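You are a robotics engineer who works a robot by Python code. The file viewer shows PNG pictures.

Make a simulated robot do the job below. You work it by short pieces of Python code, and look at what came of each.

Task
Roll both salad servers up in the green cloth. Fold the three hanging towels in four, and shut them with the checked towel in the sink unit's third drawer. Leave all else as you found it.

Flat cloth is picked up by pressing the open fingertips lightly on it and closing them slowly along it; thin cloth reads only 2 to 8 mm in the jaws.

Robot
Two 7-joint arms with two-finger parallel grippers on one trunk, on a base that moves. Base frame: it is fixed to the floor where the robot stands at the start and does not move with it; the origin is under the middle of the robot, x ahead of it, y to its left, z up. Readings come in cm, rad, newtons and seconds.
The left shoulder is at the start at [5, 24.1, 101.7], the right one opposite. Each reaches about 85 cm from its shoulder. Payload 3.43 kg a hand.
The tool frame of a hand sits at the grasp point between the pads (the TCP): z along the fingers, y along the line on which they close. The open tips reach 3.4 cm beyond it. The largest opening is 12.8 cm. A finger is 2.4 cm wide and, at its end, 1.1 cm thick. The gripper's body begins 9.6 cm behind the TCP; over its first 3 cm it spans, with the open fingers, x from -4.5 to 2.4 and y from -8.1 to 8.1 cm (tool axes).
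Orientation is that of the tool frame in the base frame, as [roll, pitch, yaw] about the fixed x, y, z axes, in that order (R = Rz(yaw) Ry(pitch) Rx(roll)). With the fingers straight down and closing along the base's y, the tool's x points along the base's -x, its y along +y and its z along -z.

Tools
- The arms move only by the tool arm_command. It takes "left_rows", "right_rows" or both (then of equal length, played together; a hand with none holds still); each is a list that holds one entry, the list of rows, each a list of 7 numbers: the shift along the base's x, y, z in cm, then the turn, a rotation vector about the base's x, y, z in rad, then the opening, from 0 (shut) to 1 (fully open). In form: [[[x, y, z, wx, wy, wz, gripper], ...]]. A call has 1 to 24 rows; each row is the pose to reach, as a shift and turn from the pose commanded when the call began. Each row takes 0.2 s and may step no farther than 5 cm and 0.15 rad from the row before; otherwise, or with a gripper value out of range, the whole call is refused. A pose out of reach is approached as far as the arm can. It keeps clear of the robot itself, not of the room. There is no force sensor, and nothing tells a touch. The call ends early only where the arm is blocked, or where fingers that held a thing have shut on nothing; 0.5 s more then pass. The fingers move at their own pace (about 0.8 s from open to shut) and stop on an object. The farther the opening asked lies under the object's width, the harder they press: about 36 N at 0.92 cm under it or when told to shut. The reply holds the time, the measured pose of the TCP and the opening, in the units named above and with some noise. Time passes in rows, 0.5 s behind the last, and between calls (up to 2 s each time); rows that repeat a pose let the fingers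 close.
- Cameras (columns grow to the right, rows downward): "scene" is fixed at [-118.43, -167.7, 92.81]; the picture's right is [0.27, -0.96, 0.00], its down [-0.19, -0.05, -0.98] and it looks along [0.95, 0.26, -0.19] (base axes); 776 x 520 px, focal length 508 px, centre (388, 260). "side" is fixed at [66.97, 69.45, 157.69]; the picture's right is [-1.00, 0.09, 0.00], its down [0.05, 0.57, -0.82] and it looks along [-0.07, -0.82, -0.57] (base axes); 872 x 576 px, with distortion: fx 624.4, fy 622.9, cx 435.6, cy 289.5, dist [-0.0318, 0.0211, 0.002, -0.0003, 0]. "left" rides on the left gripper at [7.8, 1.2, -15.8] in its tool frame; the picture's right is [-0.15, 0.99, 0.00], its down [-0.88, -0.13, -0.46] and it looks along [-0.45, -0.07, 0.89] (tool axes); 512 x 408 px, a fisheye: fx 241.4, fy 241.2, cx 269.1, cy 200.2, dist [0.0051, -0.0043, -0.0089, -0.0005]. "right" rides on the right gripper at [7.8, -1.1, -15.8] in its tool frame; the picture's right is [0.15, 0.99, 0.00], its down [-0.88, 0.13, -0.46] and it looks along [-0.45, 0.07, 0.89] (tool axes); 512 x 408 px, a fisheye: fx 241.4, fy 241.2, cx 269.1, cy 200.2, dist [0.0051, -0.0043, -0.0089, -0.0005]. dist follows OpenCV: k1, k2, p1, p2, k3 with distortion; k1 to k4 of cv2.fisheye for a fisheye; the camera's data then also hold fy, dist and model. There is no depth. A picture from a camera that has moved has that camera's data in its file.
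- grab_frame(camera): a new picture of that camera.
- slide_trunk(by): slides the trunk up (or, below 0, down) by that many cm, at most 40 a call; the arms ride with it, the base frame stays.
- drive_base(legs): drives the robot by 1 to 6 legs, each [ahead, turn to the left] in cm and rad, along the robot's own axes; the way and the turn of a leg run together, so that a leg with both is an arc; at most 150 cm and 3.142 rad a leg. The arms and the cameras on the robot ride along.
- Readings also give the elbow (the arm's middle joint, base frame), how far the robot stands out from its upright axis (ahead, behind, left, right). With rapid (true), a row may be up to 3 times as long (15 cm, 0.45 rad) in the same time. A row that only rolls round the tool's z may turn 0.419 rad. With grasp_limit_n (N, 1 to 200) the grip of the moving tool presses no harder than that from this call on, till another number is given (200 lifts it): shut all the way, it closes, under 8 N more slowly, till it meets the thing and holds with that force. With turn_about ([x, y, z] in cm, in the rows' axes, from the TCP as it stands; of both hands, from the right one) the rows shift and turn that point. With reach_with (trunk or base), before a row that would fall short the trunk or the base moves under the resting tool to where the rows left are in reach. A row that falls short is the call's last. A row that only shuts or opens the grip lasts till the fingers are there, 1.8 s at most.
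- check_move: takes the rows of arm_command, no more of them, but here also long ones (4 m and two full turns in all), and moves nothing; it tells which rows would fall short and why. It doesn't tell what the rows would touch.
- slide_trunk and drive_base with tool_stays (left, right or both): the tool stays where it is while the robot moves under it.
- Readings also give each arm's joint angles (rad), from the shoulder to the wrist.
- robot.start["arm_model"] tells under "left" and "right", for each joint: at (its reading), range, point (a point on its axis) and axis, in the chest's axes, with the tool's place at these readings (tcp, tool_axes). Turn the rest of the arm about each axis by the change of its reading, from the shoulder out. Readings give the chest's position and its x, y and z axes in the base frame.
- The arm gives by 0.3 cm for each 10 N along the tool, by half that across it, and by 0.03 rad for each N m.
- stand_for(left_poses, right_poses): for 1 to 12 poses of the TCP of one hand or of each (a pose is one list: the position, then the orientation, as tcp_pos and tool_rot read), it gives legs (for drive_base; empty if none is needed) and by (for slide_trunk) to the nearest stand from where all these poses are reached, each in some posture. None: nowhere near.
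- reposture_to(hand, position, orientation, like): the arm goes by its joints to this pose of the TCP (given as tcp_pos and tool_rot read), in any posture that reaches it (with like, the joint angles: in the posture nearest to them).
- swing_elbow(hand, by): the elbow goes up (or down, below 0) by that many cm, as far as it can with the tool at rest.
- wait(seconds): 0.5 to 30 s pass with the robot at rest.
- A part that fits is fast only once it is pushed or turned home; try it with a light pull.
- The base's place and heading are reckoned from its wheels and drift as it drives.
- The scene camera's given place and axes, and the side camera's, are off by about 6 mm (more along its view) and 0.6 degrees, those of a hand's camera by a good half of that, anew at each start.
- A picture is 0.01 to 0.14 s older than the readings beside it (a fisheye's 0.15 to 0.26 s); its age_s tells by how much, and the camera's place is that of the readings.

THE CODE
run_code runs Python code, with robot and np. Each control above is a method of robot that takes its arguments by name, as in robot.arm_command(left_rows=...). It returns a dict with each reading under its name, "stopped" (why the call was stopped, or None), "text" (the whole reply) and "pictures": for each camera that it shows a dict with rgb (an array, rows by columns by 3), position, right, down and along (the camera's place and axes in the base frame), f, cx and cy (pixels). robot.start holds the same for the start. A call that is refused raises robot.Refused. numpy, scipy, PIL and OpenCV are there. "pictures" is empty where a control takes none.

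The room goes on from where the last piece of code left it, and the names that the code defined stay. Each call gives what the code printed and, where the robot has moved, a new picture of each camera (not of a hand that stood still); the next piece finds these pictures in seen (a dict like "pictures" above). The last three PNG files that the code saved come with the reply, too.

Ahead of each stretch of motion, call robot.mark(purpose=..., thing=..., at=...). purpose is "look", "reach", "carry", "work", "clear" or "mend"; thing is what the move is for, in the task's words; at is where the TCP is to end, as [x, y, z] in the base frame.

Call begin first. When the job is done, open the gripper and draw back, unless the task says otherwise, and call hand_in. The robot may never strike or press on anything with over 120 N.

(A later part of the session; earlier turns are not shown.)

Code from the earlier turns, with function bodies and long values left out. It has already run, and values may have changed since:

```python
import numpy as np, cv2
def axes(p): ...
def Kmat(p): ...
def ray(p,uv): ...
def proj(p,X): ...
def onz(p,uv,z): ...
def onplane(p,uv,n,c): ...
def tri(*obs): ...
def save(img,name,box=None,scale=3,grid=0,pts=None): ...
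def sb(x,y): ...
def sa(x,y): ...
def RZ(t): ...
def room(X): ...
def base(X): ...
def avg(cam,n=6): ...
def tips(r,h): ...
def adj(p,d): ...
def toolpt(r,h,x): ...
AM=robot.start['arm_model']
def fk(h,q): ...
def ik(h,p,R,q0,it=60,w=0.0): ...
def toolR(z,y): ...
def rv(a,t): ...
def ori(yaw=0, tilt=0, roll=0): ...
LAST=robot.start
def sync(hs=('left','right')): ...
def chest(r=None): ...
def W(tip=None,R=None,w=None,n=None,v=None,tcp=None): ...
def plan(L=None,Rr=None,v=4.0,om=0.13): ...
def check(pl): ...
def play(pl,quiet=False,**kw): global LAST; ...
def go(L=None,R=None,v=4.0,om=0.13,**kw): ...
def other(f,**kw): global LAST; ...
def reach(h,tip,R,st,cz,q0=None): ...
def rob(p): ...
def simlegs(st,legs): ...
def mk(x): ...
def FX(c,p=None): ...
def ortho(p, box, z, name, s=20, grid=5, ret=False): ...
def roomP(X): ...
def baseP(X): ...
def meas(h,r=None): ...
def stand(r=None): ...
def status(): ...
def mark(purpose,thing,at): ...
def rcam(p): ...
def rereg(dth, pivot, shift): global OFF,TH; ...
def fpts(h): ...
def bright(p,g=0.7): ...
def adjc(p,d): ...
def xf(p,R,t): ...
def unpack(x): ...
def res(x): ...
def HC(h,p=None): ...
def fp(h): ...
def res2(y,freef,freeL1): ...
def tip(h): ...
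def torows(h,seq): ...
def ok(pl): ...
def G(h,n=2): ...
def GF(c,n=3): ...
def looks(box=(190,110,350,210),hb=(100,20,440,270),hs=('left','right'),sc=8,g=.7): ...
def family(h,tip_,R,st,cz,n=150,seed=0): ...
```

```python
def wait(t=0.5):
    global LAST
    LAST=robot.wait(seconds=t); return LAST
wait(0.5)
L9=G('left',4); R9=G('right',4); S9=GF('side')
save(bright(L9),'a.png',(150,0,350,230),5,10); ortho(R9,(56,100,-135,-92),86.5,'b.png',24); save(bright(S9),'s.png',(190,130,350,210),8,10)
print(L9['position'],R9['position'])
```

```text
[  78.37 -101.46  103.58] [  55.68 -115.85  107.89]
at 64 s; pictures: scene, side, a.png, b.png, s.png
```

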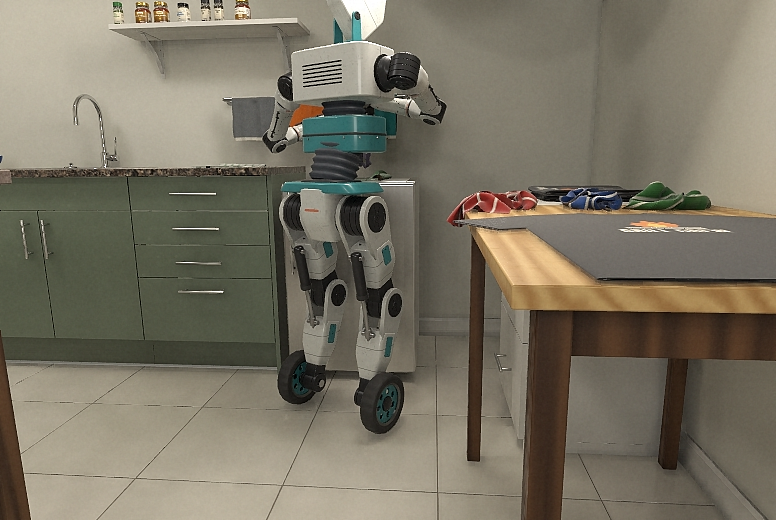

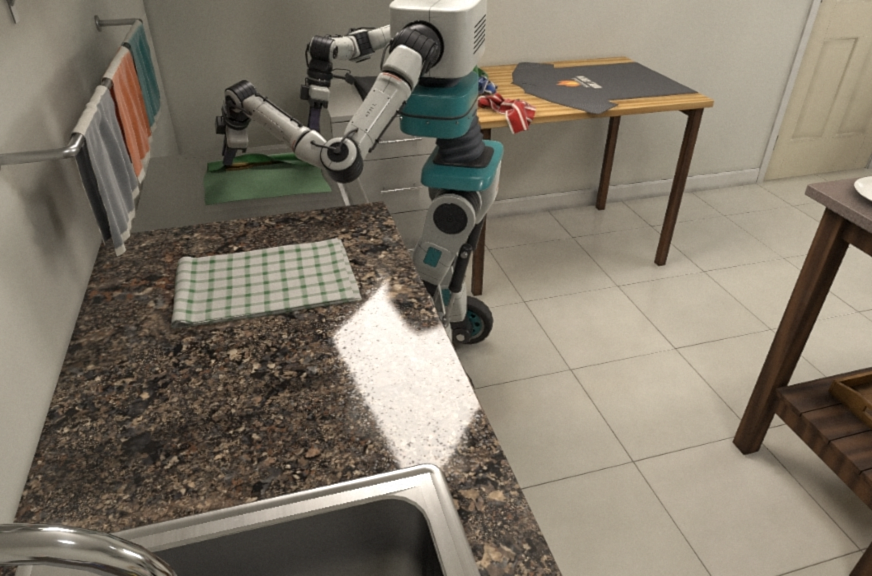

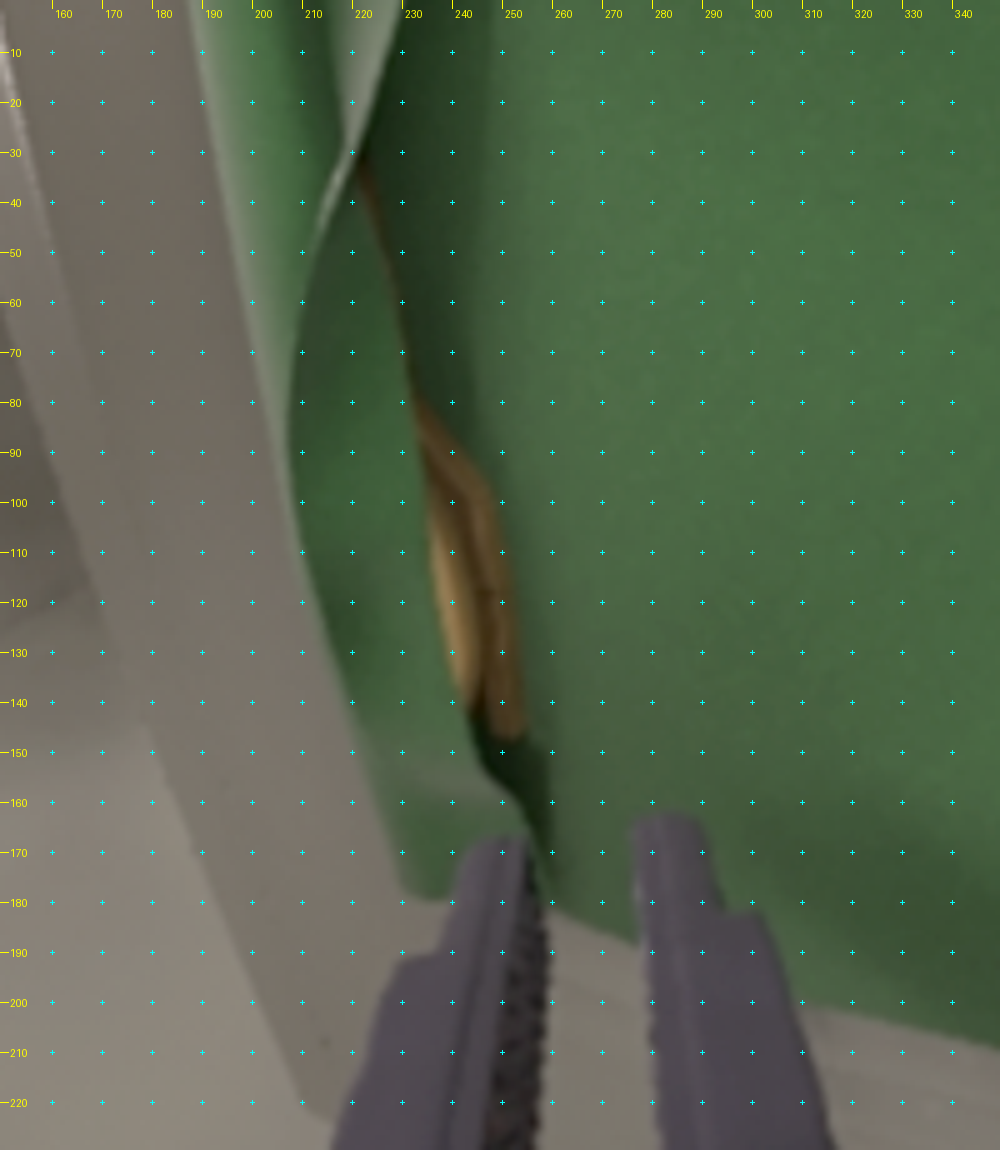

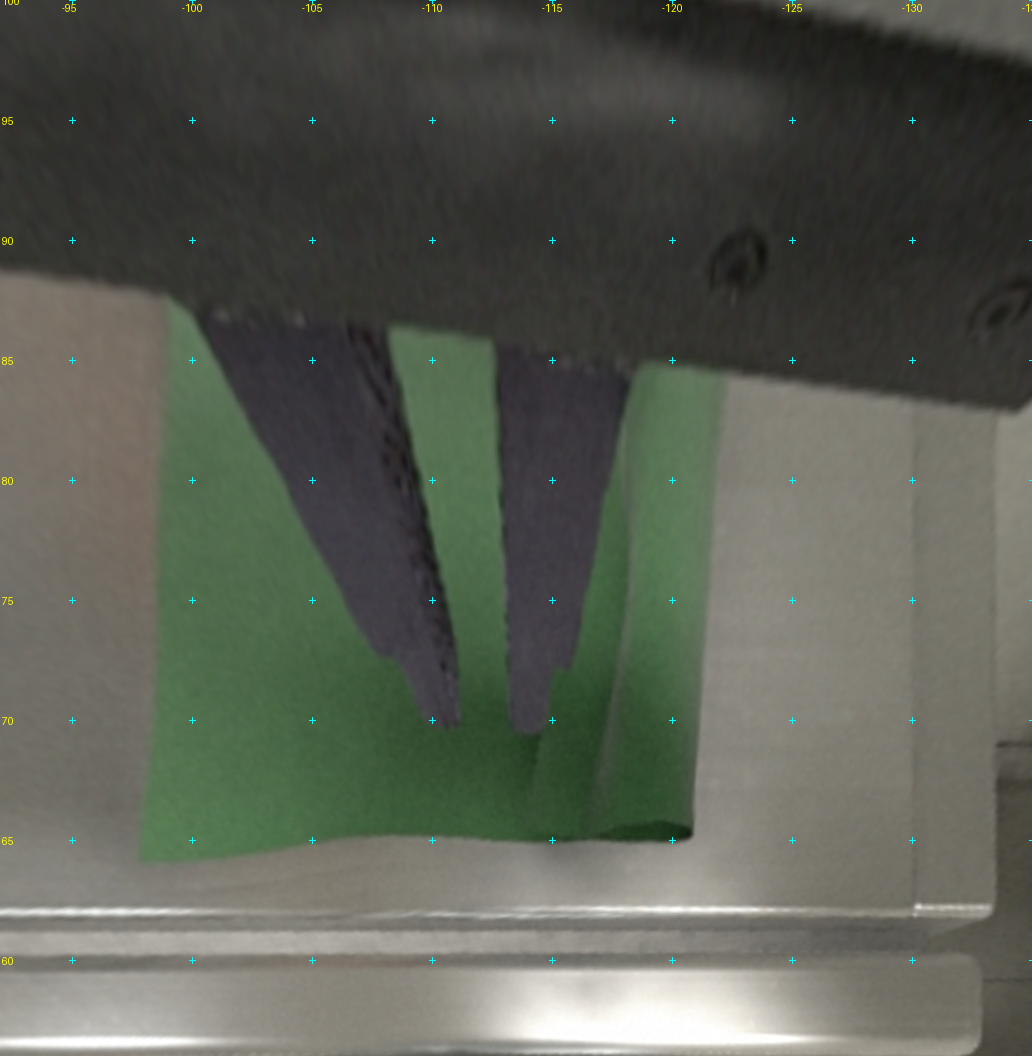

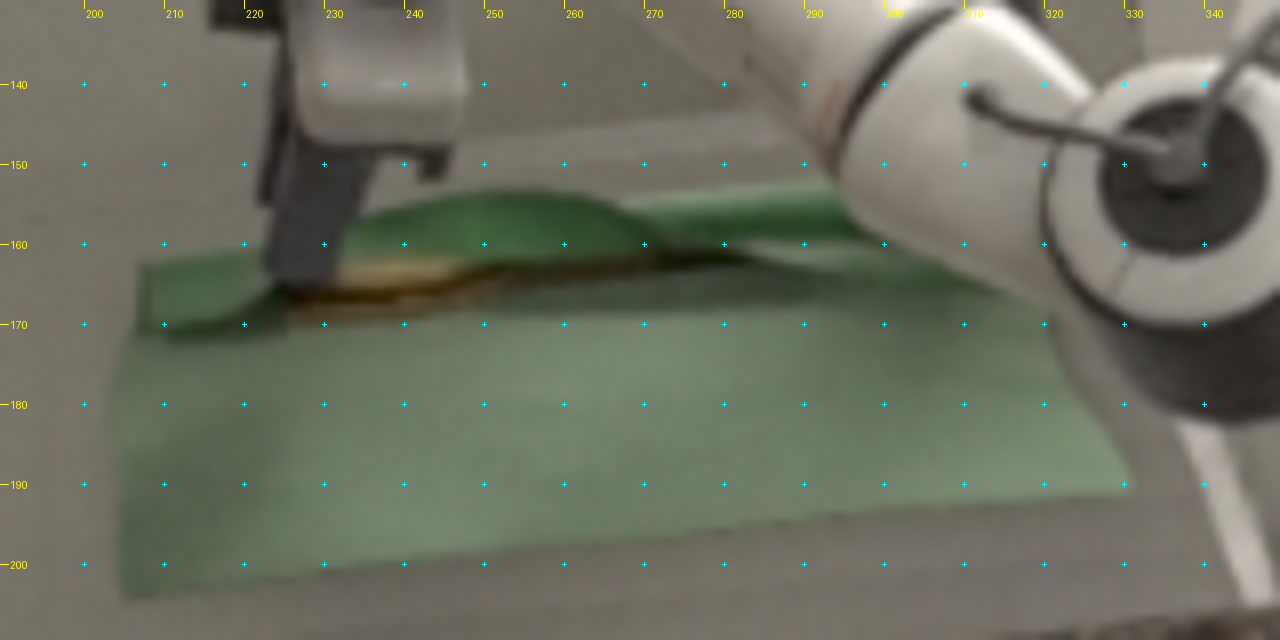

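```python
print(tri((L9,(207.5,88)),(S9,(252,153.3))),tri((L9,(234,88)),(S9,(252,162))))
mark('work','green cloth',(84.5,-113,90.5))
play(ok(plan([W((86.5,-121,92),ori(0,12,-8),w=0.0),W((85.5,-124.6,90),ori(0,10,0),v=2),W((85.3,-124.6,87.8),v=1.2),W((85.3,-118,87.7),v=1.1),W((85.3,-114,86.7),v=1.1),W((84,-110,92),ori(0,12,-5),v=2.5),W(n=1)])))
looks(hs=('left',))
```

```text
(array([  83.65, -119.07,   88.9 ]), [0.11, 0.11]) (array([  84.14, -117.36,   87.08]), [0.05, 0.05])
24 rows: every row is in reach
left tip [  84.04 -109.95   92.04] err [0.03 0.05 0.04] rot err [-0.001, -0.002, -0.003] w 0.0 q [ 0.89  0.82 -0.77  1.89  1.02 -1.8   1.28] elbow [ 70. -81. 108.]
right tip [  68.04 -113.01   91.02] err [ 0.03 -0.    0.02] rot err [-0.003, -0.003, 0.004] w 1.61 q [ 1.24 -0.13 -1.39  1.61  1.05 -1.6   1.14] elbow [  48. -142.  111.]
t 69.2 stand [26.942, -109.371, -0.51] chest z 120.76 out [52.0, 28.0, 53.0, 30.0] stopped None
at 69 s; pictures: scene, left, side, h.png, s.png
```

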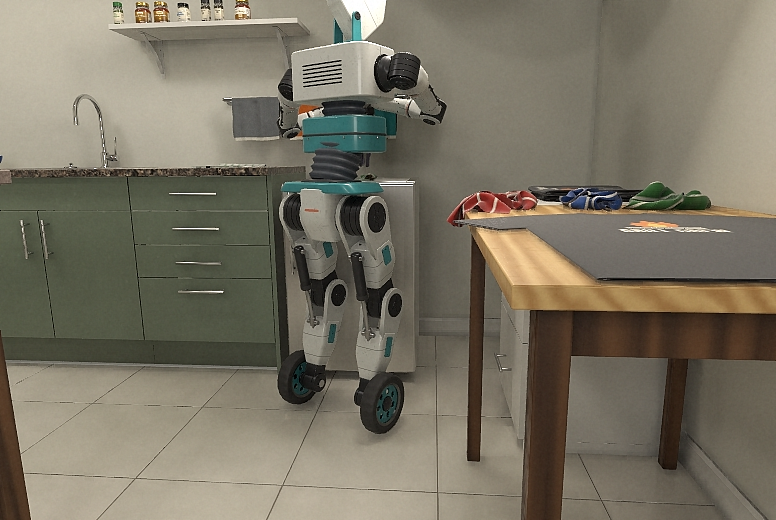

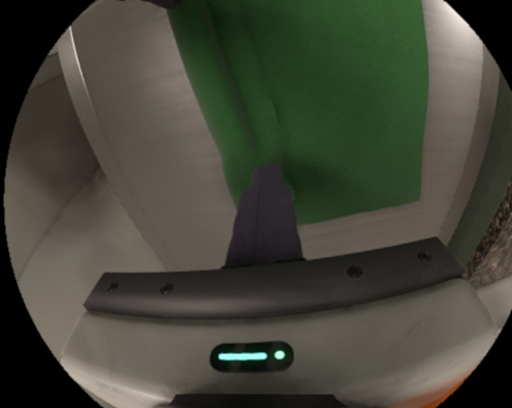

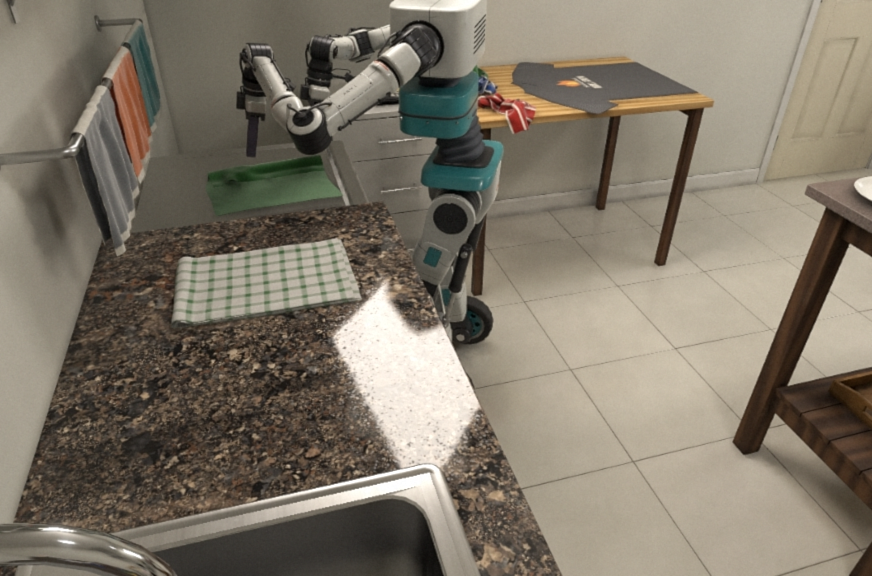

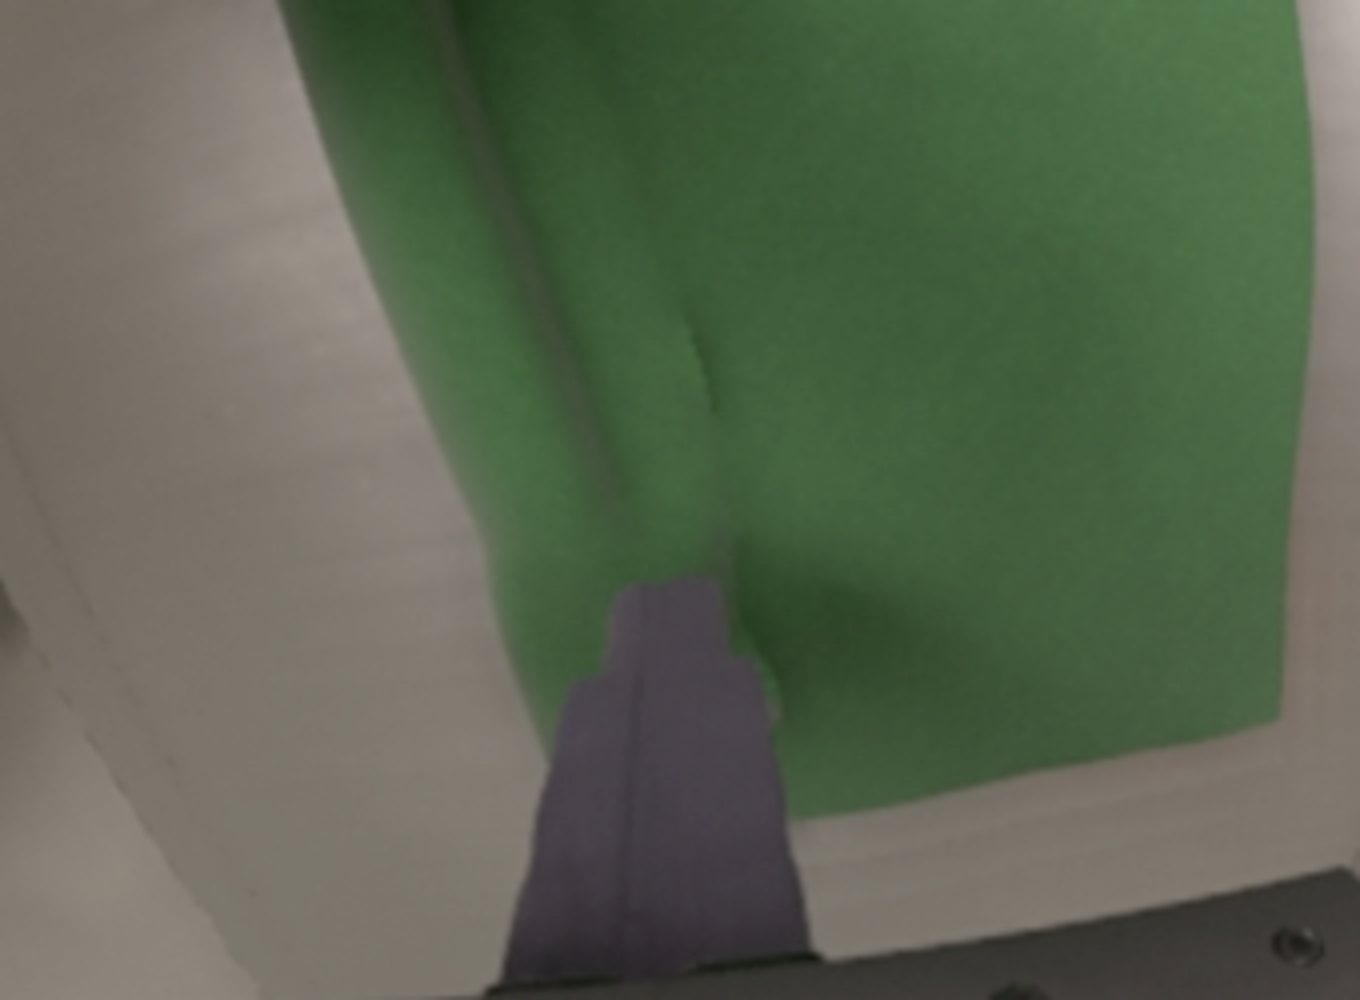

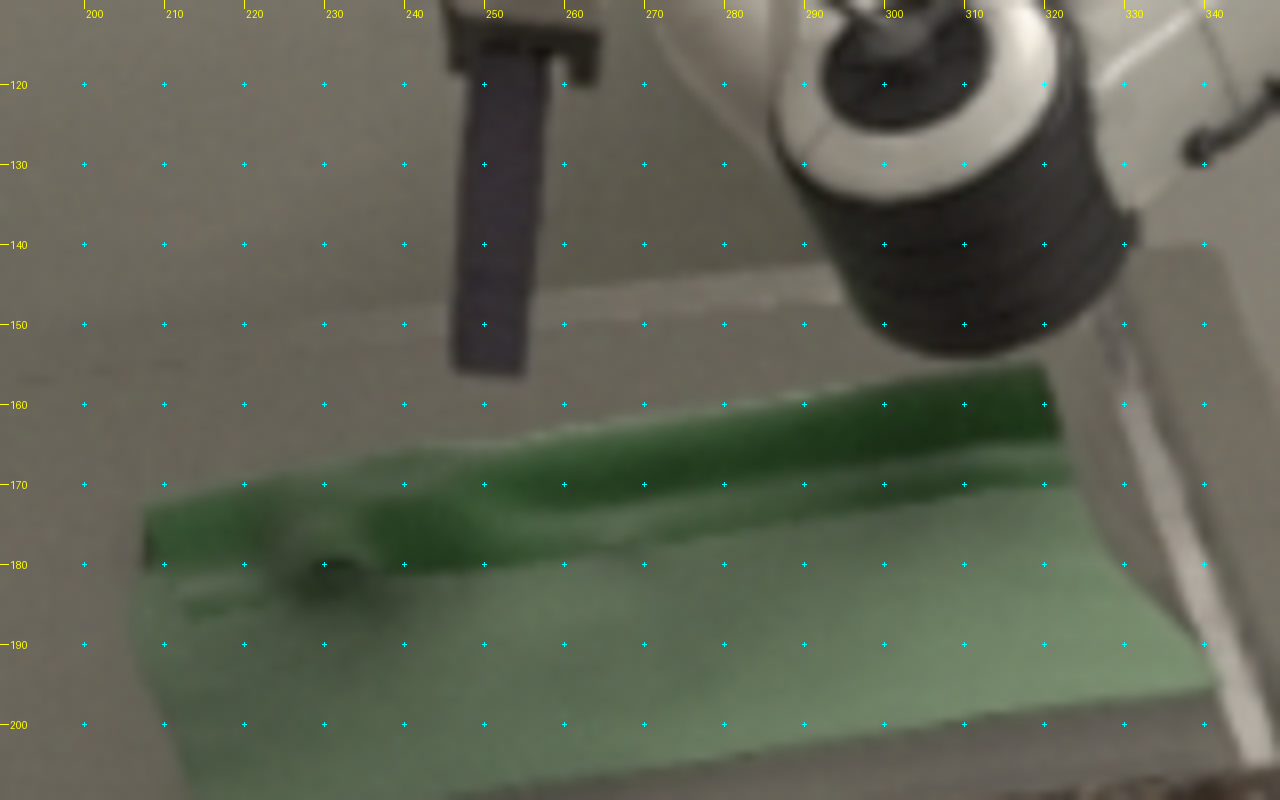

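```python
La=G('left',4); Ra=G('right',4); Sa=GF('side')
def contrast(p,box=None,k=2.2):
    q=dict(p); a=p['rgb'].astype(float); b=cv2.GaussianBlur(a,(0,0),14); a=cv2.GaussianBlur(a,(0,0),0.7); q['rgb']=np.clip((b+(a-b)*k)*1.4,0,255).astype('u1'); return q
ortho(contrast(La),(56,102,-130,-84),86,'a.png',22); ortho(contrast(Ra),(56,102,-130,-84),86,'b.png',22); ortho(Sa,(56,102,-130,-84),85.1,'c.png',22)
```

```text
at 69 s; pictures: a.png, b.png, c.png
```

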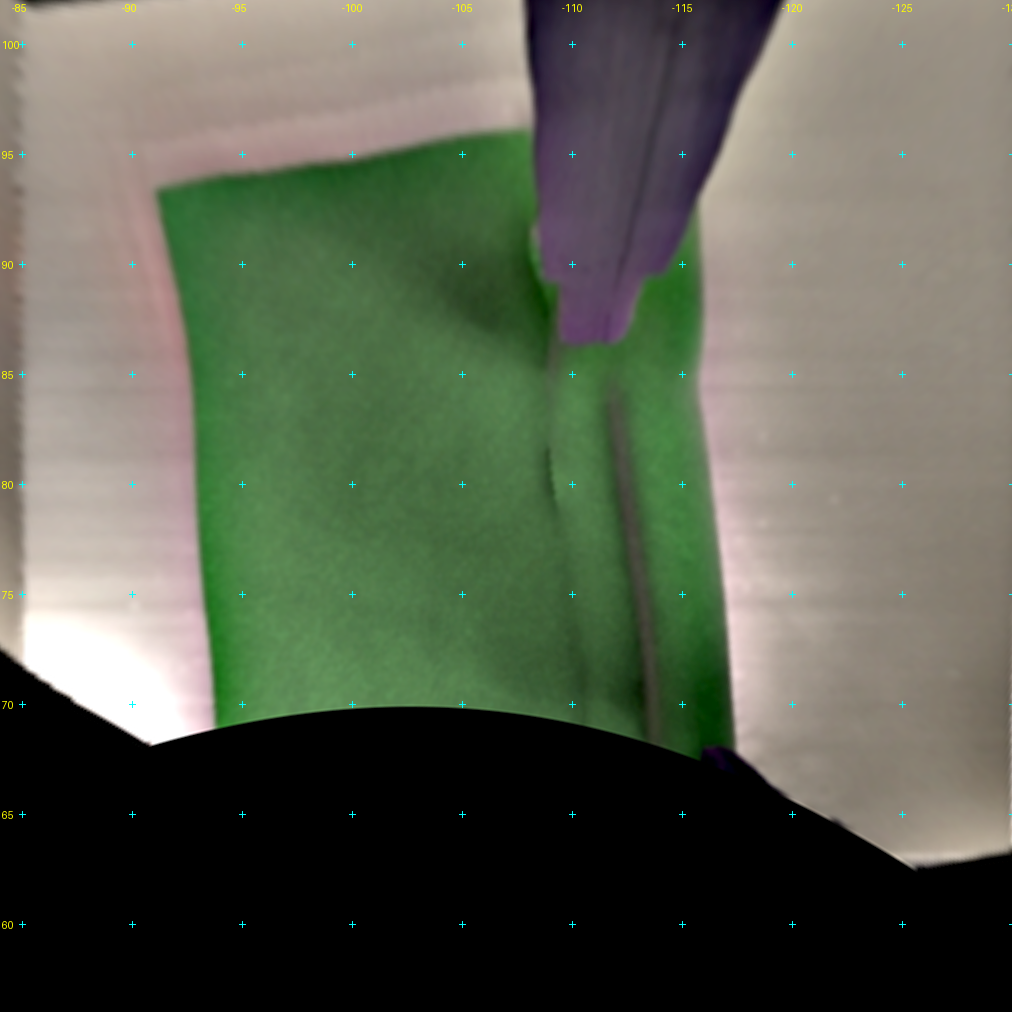

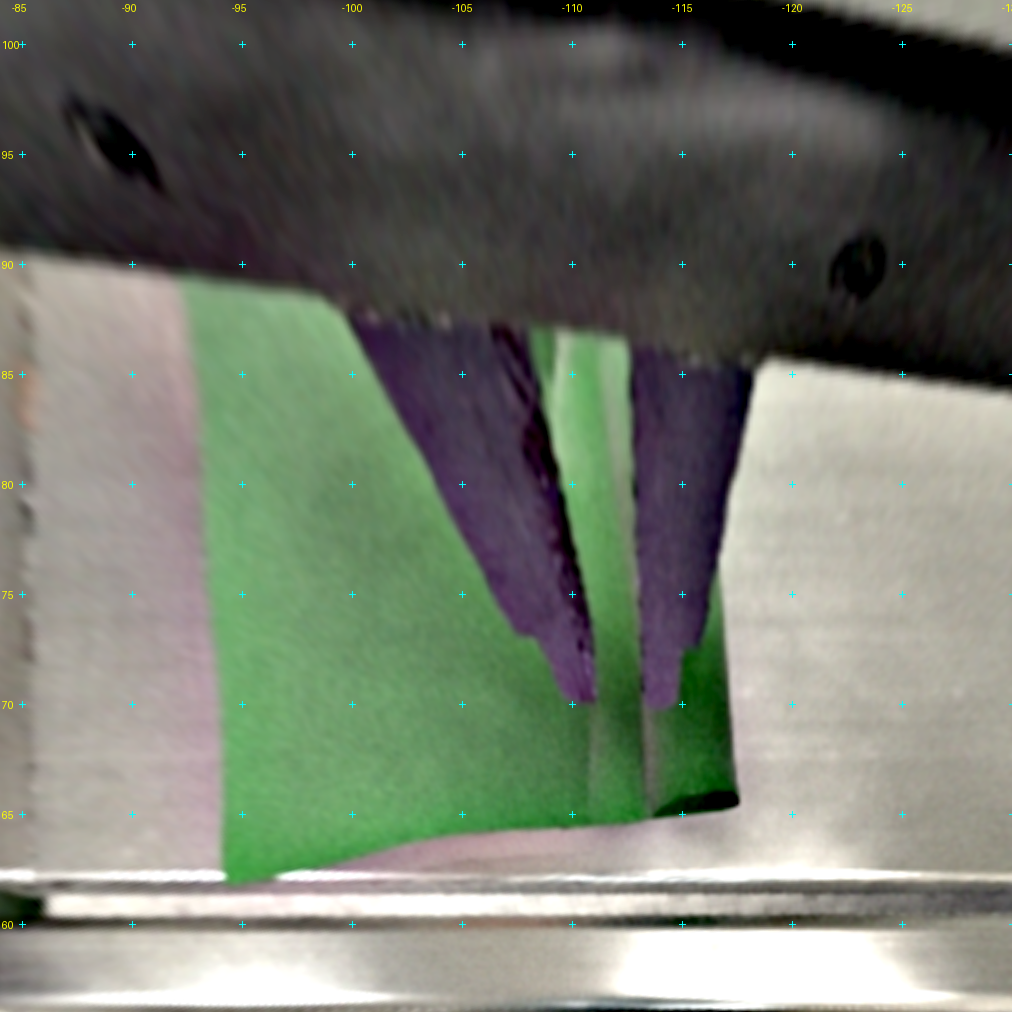

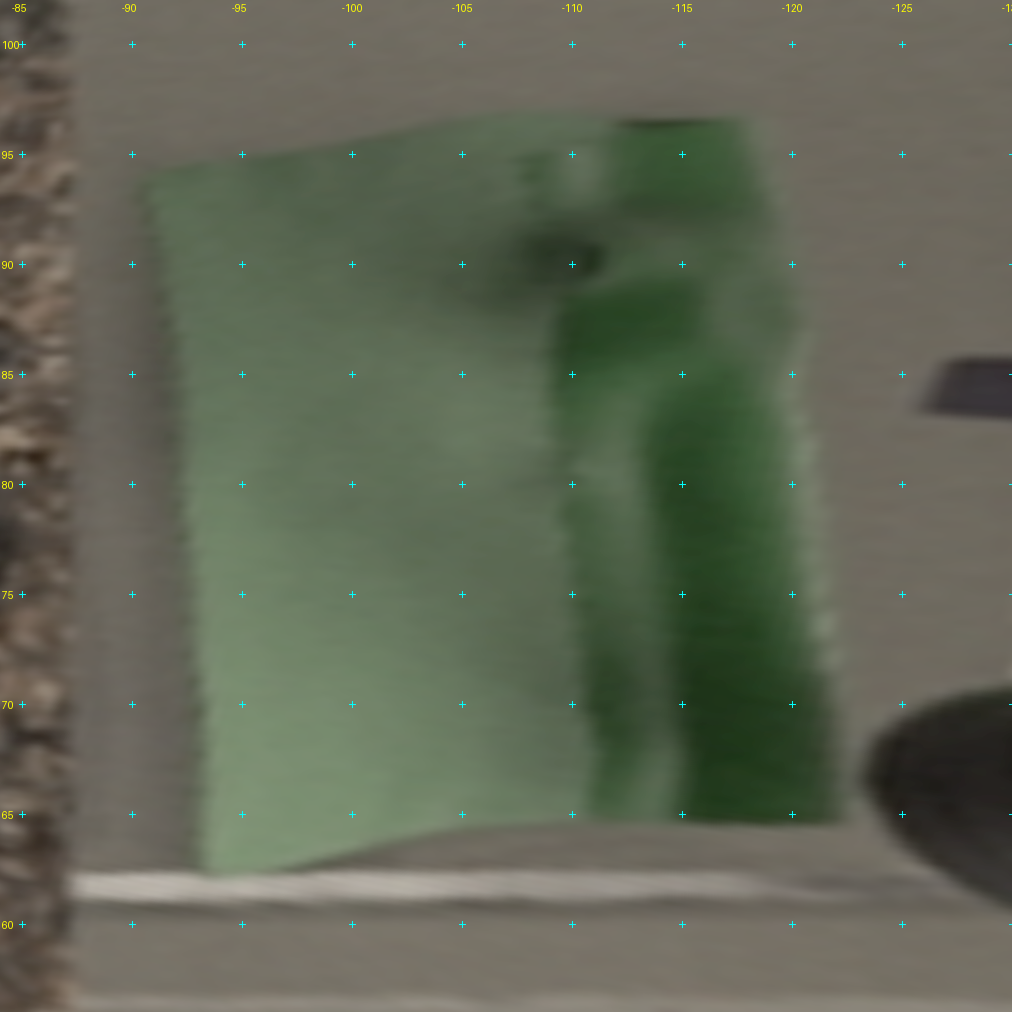

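```python
for d in(12,20,28):
    st=simlegs(stand(),[[-d,0]])[-1]
    F=family('right',(69.5,-115.7,86.45),ori(6,86),st,120.7,50); F=F[(F[:,5]<0)]; F=F[np.argsort(F[:,9])]; print(d,st); print(F[::2].round(2))
    print(reach('left',(80,-109,85.5),ori(0,25),st,120.7,LAST['left_joint angles']))
```

```text
12 [  16.47 -103.52   -0.51]
[[  -0.03   -0.17   -0.6     1.49   -0.06   -0.07   -0.1    12.89 -121.75   90.32]
 [  -0.1    -0.29   -0.47    1.5     1.01   -0.15   -1.32   12.79 -117.97   91.21]
 [  -0.14   -0.38   -0.37    1.5     1.15   -0.24   -1.58   13.08 -115.25   92.23]
 [   0.73    0.2    -1.66    1.5    -0.98   -0.84    1.87   24.77 -140.76   97.69]
 [   1.11    0.07   -2.17    1.5    -0.71   -1.16    2.19   32.7  -140.74  105.94]]
(array([ 0.91,  0.62, -0.97,  1.64,  0.63, -1.63,  1.26]), np.float64(0.0), 'elbow', array([ 59.4, -80.7, 105.5]), 'ext', 44.6)
20 [  9.48 -99.61  -0.51]
[[   0.24   -0.18   -0.59    1.23    0.03   -0.03   -0.05   13.   -121.63   91.65]
 [   0.16   -0.34   -0.35    1.23    1.3    -0.18   -1.57   12.97 -116.71   92.32]
 [   0.14   -0.38   -0.29    1.23    1.3    -0.23   -1.63   13.12 -115.46   92.69]
 [   0.87    0.13   -1.68    1.23   -0.99   -0.7     2.08   21.66 -136.23  100.46]
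 [   1.13    0.04   -2.1     1.23   -0.76   -0.92    2.33   26.47 -136.12  106.52]]
(array([ 1.05,  0.44, -0.98,  1.21,  0.62, -1.49,  1.09]), np.float64(0.0), 'elbow', array([ 53.5, -83.1, 107.3]), 'ext', 52.4)
28 [  2.5  -95.71  -0.51]
[[   0.48   -0.35   -0.26    0.82    1.97   -0.21   -2.18   13.67 -116.73   95.92]
 [   0.47   -0.38   -0.2     0.82    1.86   -0.24   -2.13   13.77 -115.99   96.08]
 [   0.47   -0.38   -0.2     0.82    1.86   -0.24   -2.13   13.77 -115.99   96.08]
 [   0.66   -0.1    -0.97    0.82   -1.93   -0.22    2.45   14.65 -124.68   97.19]
 [   0.7    -0.08   -1.08    0.82   -1.77   -0.27    2.4    15.07 -125.62   97.78]
 [   0.97   -0.03   -1.73    0.82   -1.17   -0.55    2.47   18.71 -129.05  103.07]
 [   1.25   -0.19   -2.47    0.82   -0.66   -0.81    2.78   23.12 -126.74  109.62]]
(array([ 1.26,  0.14, -0.99,  0.47,  0.64, -1.22,  0.83]), np.float64(0.0), 'elbow', array([ 45.9, -89.4, 112.4]), 'ext', 60.2)
at 69 s; pictures: none, as the robot has not moved
```

```python
mark('reach','green cloth with the servers',(66.1,-116,86.7))
other(robot.drive_base,legs=[[-22,0]])
pl=plan([W((74,-104,95),ori(-10,22),w=6)],[W((60,-116.7,88),ori(6,84),w=6)])
check(pl)
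```

```text
left tip [ 65.13 -99.63  91.98] err [0. 0. 0.] rot err [0.0, 0.0, 0.0] w 0.0 q [ 0.89  0.82 -0.77  1.89  1.02 -1.81  1.28] elbow [ 51. -70. 108.]
right tip [  49.17 -102.66   91.02] err [0. 0. 0.] rot err [0.0, 0.0, 0.0] w 1.61 q [ 1.24 -0.13 -1.39  1.61  1.05 -1.6   1.14] elbow [  29. -132.  111.]
t 71.2 stand [8.265, -99.18, -0.512] chest z 120.76 out [52.0, 28.0, 53.0, 30.0] stopped None
10 rows: every row is in reach
at 71 s; pictures: scene, right, left, side
```

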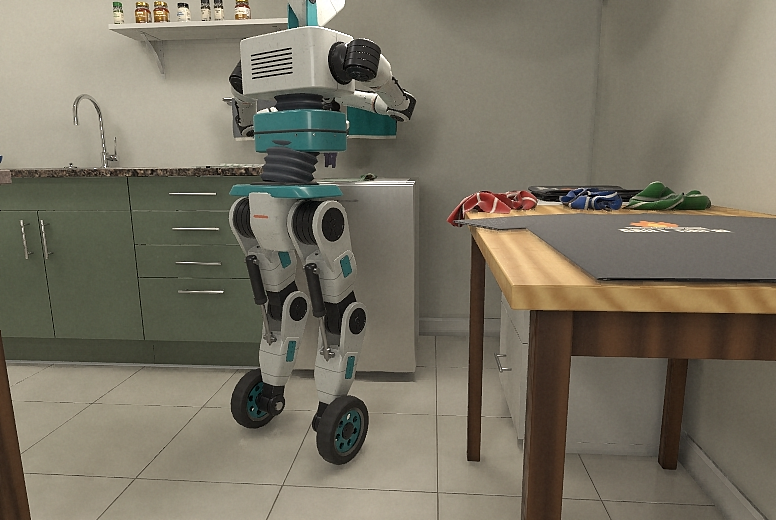

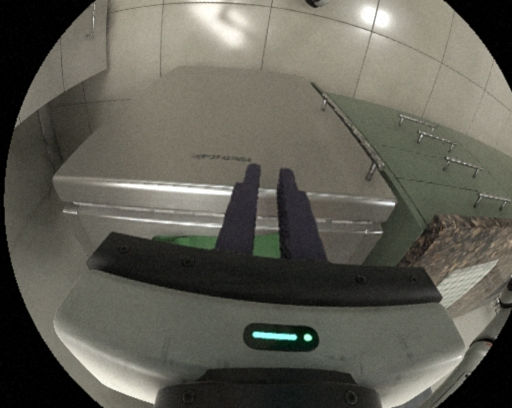

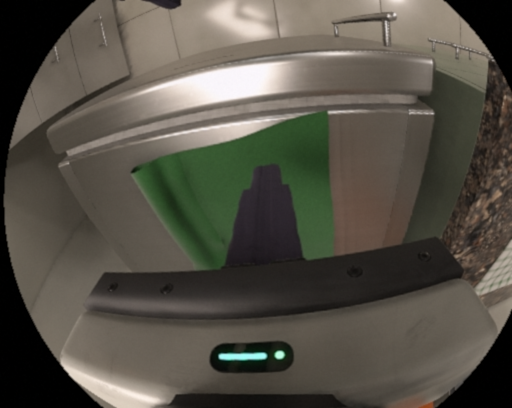

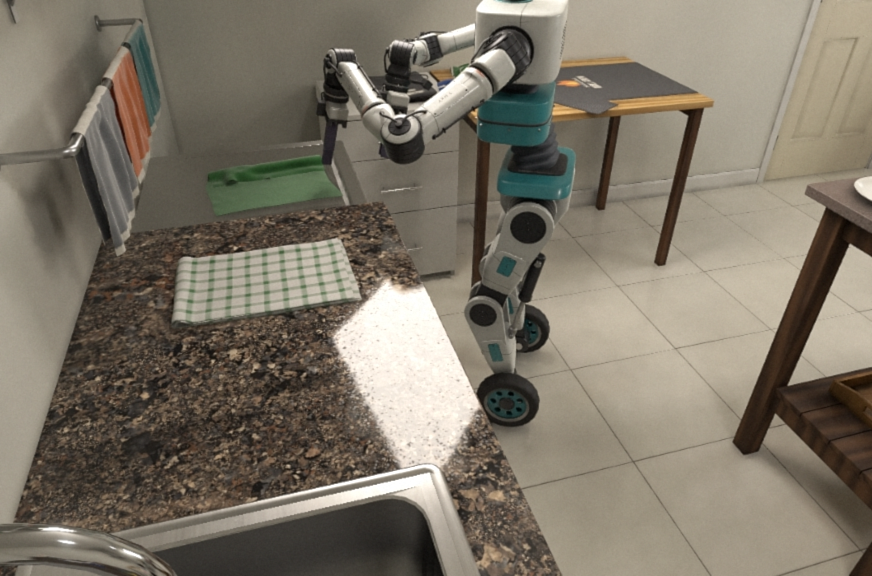

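```python
play(plan([W((73,-104,95),ori(-10,22),w=6),W((74,-104,95),n=2)],[W((59,-116.8,88),ori(6,84),w=6),W((61,-116.6,87.5),ori(6,85),n=2)]))
Lb=G('left',4); Rb=G('right',4); Sb=GF('side')
ortho(contrast(Lb,k=1.5),(50,96,-136,-88),85.1,'a.png',22); save(bright(Rb),'b.png',(120,60,420,280),4,10)
```

```text
left tip [  73.98 -103.94   95.02] err [-0.    0.05  0.03] rot err [0.0, 0.005, 0.003] w 6.02 q [ 1.09  0.66 -0.88  1.6   0.84 -1.74  0.98] elbow [ 53. -76. 110.]
right tip [  60.97 -116.56   87.47] err [-0.03  0.03 -0.03] rot err [0.002, 0.002, 0.002] w 6.0 q [ 0.8   0.35 -1.66  1.59 -0.93 -0.79  1.9 ] elbow [  15. -140.  100.]
t 74.0 stand [8.237, -99.165, -0.512] chest z 120.81 out [62.0, 28.0, 50.0, 39.0] stopped None
at 74 s; pictures: scene, right, left, side, a.png, b.png
```

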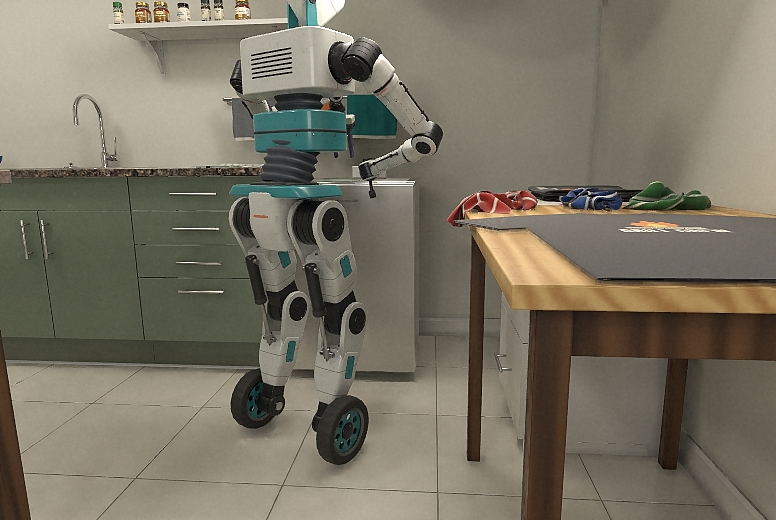

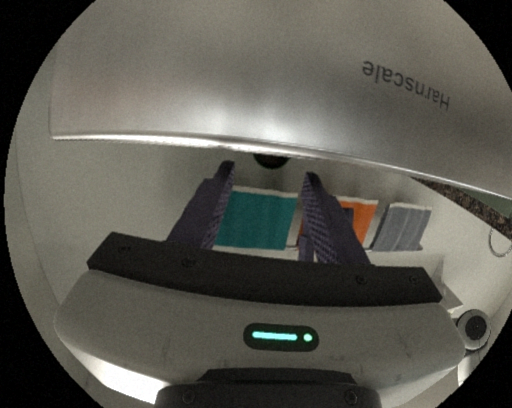

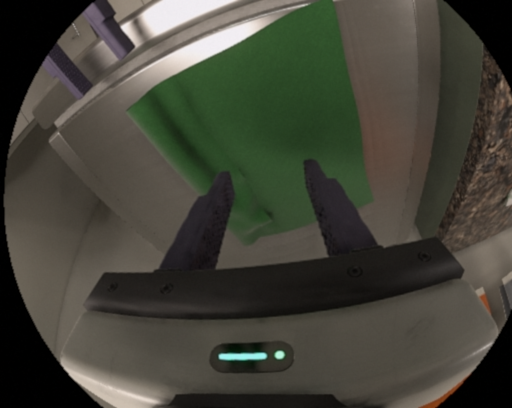

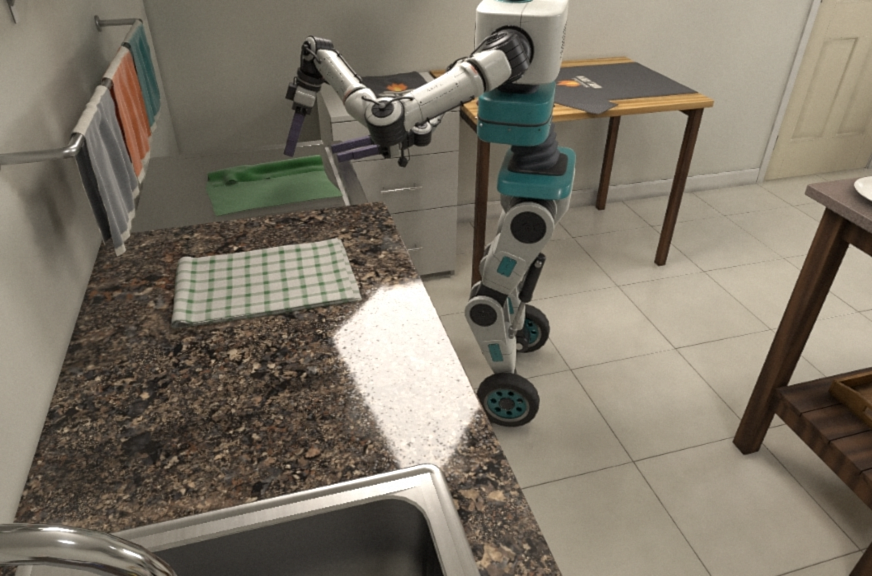

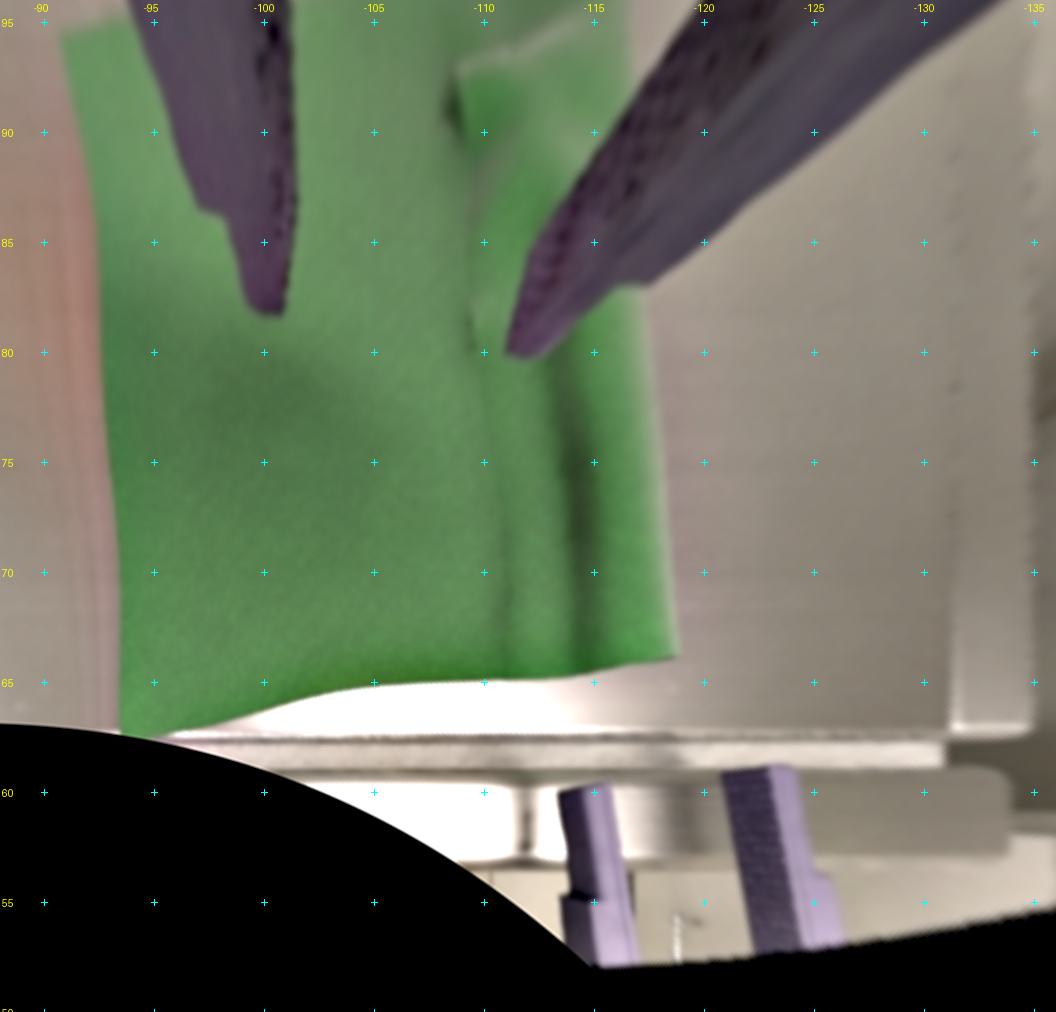

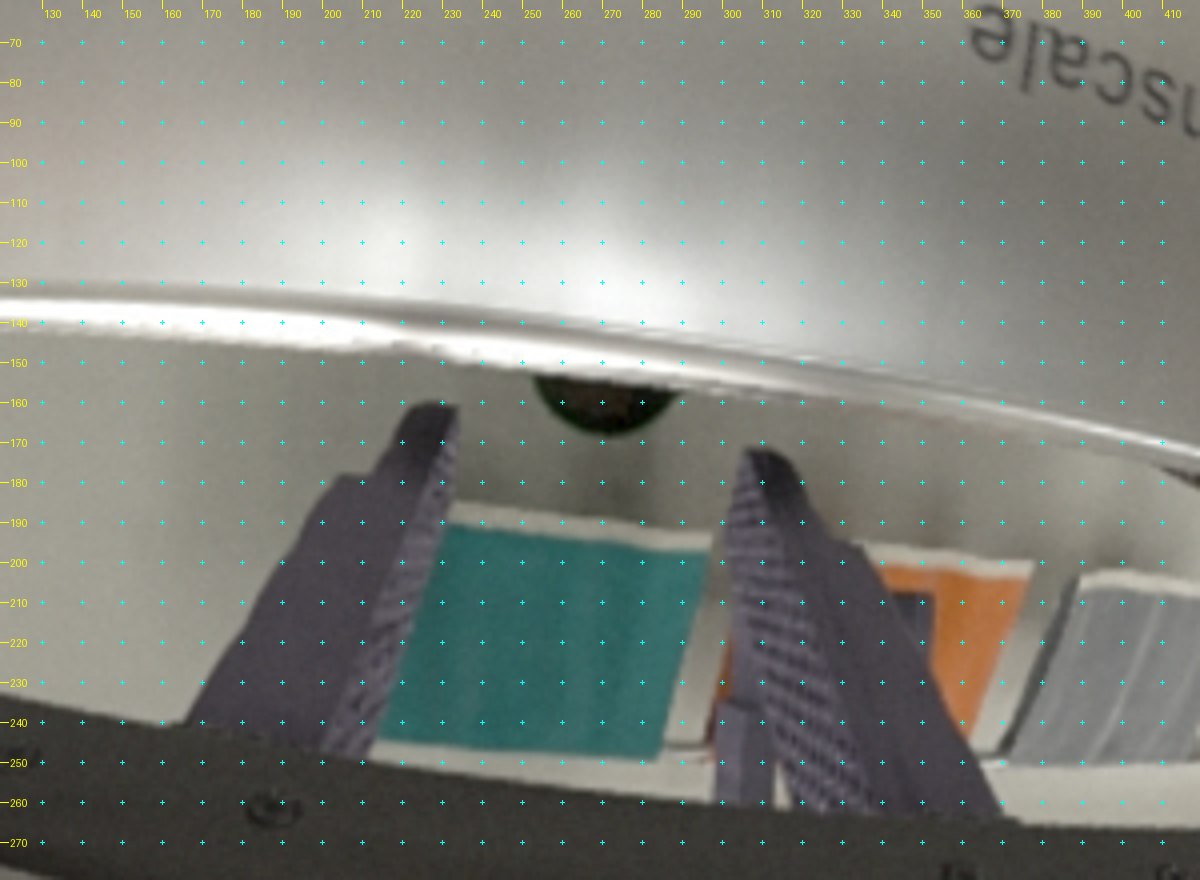

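```python
q=dict(Rb); q['rgb']=np.clip((Rb['rgb']/255.)**0.45*255,0,255).astype('u1'); save(q,'b.png',(240,140,310,180),16,5)
print(onplane(Rb,[(253,154),(270.5,168),(289,157)],(1,0,0),65.4),onplane(Rb,[(260,156),(270.5,163),(281,158)],(1,0,0),66.7))
def handpts(w):
    P=[]
    for sy in(-1,1):
        for sx in(-1.2,1.2):
            for zz,th in[(3.4,1.1),(0,1.1),(-1.5,1.1),(-1.6,1.9),(-4,1.9),(-7,1.9),(-9.6,1.9)]:
                P+= [(sx,sy*w/2,zz),(sx,sy*(w/2+th),zz)]
    for zz in(-9.6,-12.6,-14.5):
        for yy in np.linspace(-8.1,8.1,19): P+=[(2.4,yy,zz),(-2.4,yy,zz)]
        for yy in(-3,0,3): P+=[(-4.5,yy,zz)]
    for dx in(-2,2):
        for dy in(-2,2): P+=[(7.8+dx,dy,-15)]
    return np.array(P)
def clear_fridge(p,R,w):
    X=p+handpts(w)@R.T
    d1=np.maximum(62.4-X[:,0],X[:,2]-85.0); d2=np.maximum(56.3-X[:,0],X[:,2]-84.3); return min(d1.min(),d2.min())
def spinplan(t0,R0,yaw0,phis,w,hw,hh,lay,adv,pull,yaw1=None,cen=None,nearmin=0.45,fargap=0.1):
    # t0,R0: tip pose at grasp; cen: point of the roll axis at the tips
    a0=rv((0,0,1),np.radians(yaw0))@np.array([1.,0,0]); cen=np.array(t0 if cen is None else cen,float); out=[]; Lf=18.0
    fing=np.array([p for p in handpts(w) if p[2]>-4.5])
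    for ph in phis:
        f=np.radians(ph); k=min(1,ph/60); k=k*k*(3-2*k)
        Rs=rv(a0,-f); rel=(np.array(t0)-3.4*R0[:,2]+fing@R0.T-cen)@Rs.T
        zn=85.0+lay(ph)*.12+nearmin*k-rel[:,2].min(); zn=max(zn,cen[2]+(2.0*k if ph<270 else 0)*0)
        zf=85.0+lay(ph)*.12+fargap+hw*abs(np.sin(f))+hh*abs(np.cos(f))-0.2*abs(np.sin(2*f))
        if ph==0: zn=zf=cen[2]
        yw=np.radians(yaw0 if yaw1 is None else yaw0+(yaw1-yaw0)*min(1,ph/200))
        Rw=rv((0,0,1),yw)@rv((0,1,0),np.arctan2(zn-zf,Lf))@rv((0,0,1),-np.radians(yaw0))@Rs
        c=cen+rv((0,0,1),np.radians(yaw0))@np.array([-pull*min(1,ph/25),adv(ph),0]); c[2]=zn
        R=Rw@R0; out.append((c+Rw@(np.array(t0)-cen)-3.4*R[:,2],R,0.0))
    return out
t0=np.array([69.6,-115.75,86.45]); R0=ori(5.5,86)
phis=np.r_[0,3,8,np.arange(15,331,7.5)]
sp=spinplan(t0,R0,5.5,phis,2.0,2.15,.95,lambda p:1+(p>90)+(p>270),lambda p:np.interp(p,[0,120,200,330],[0,4.2,5.4,6]),2.3,cen=(69.6,-115.75,86.15))
for ph,(p,R,g) in list(zip(phis,sp))[::2]: print(ph,p+3.4*R[:,2],R[:,2],round(clear_fridge(p,R,2.0),2))
```

```text
[[  65.4  -117.74   86.44]
 [  65.4  -115.73   87.72]
 [  65.4  -113.96   86.31]] [[  66.7  -116.85   86.84]
 [  66.7  -115.59   87.49]
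 [  66.7  -114.52   86.79]]
0.0 [  69.6  -115.75   86.45] [ 0.99  0.1  -0.07] 0.25
8.0 [  68.84 -115.5    86.62] [ 0.99  0.09 -0.06] 0.14
22.5 [  67.45 -115.05   87.17] [ 1.    0.07 -0.07] 0.26
37.5 [  67.17 -114.48   87.87] [ 0.99  0.05 -0.09] 0.58
52.5 [  67.12 -113.9    88.37] [ 1.    0.04 -0.09] 0.8
67.5 [  67.06 -113.34   88.57] [ 1.    0.03 -0.08] 0.86
82.5 [  67.01 -112.8    88.56] [ 1.    0.03 -0.07] 0.88
97.5 [  66.95 -112.28   88.79] [ 1.    0.03 -0.06] 1.07
112.5 [  66.9  -111.78   89.03] [ 1.    0.03 -0.06] 1.2
127.5 [  66.86 -111.44   89.03] [ 1.    0.04 -0.06] 1.29
142.5 [  66.83 -111.27   88.82] [ 1.    0.05 -0.05] 1.34
157.5 [  66.82 -111.12   88.38] [ 1.    0.07 -0.03] 1.34
172.5 [  66.8  -110.97   87.77] [ 1.    0.09 -0.02] 1.29
187.5 [  66.79 -110.82   87.77] [ 0.99  0.1  -0.02] 1.29
202.5 [  66.78 -110.7    88.38] [ 0.99  0.12 -0.03] 1.34
217.5 [  66.78 -110.7    88.82] [ 0.99  0.14 -0.05] 1.34
232.5 [  66.78 -110.68   89.03] [ 0.99  0.15 -0.06] 1.29
247.5 [  66.79 -110.65   89.03] [ 0.99  0.16 -0.06] 1.2
262.5 [  66.79 -110.6    88.79] [ 0.98  0.16 -0.06] 1.07
277.5 [  66.79 -110.54   88.8 ] [ 0.98  0.16 -0.07] 1.12
292.5 [  66.79 -110.45   88.81] [ 0.98  0.16 -0.08] 1.1
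307.5 [  66.78 -110.34   88.63] [ 0.98  0.15 -0.09] 1.06
322.5 [  66.77 -110.21   88.25] [ 0.99  0.14 -0.09] 1.0
at 74 s; pictures: b.png
```

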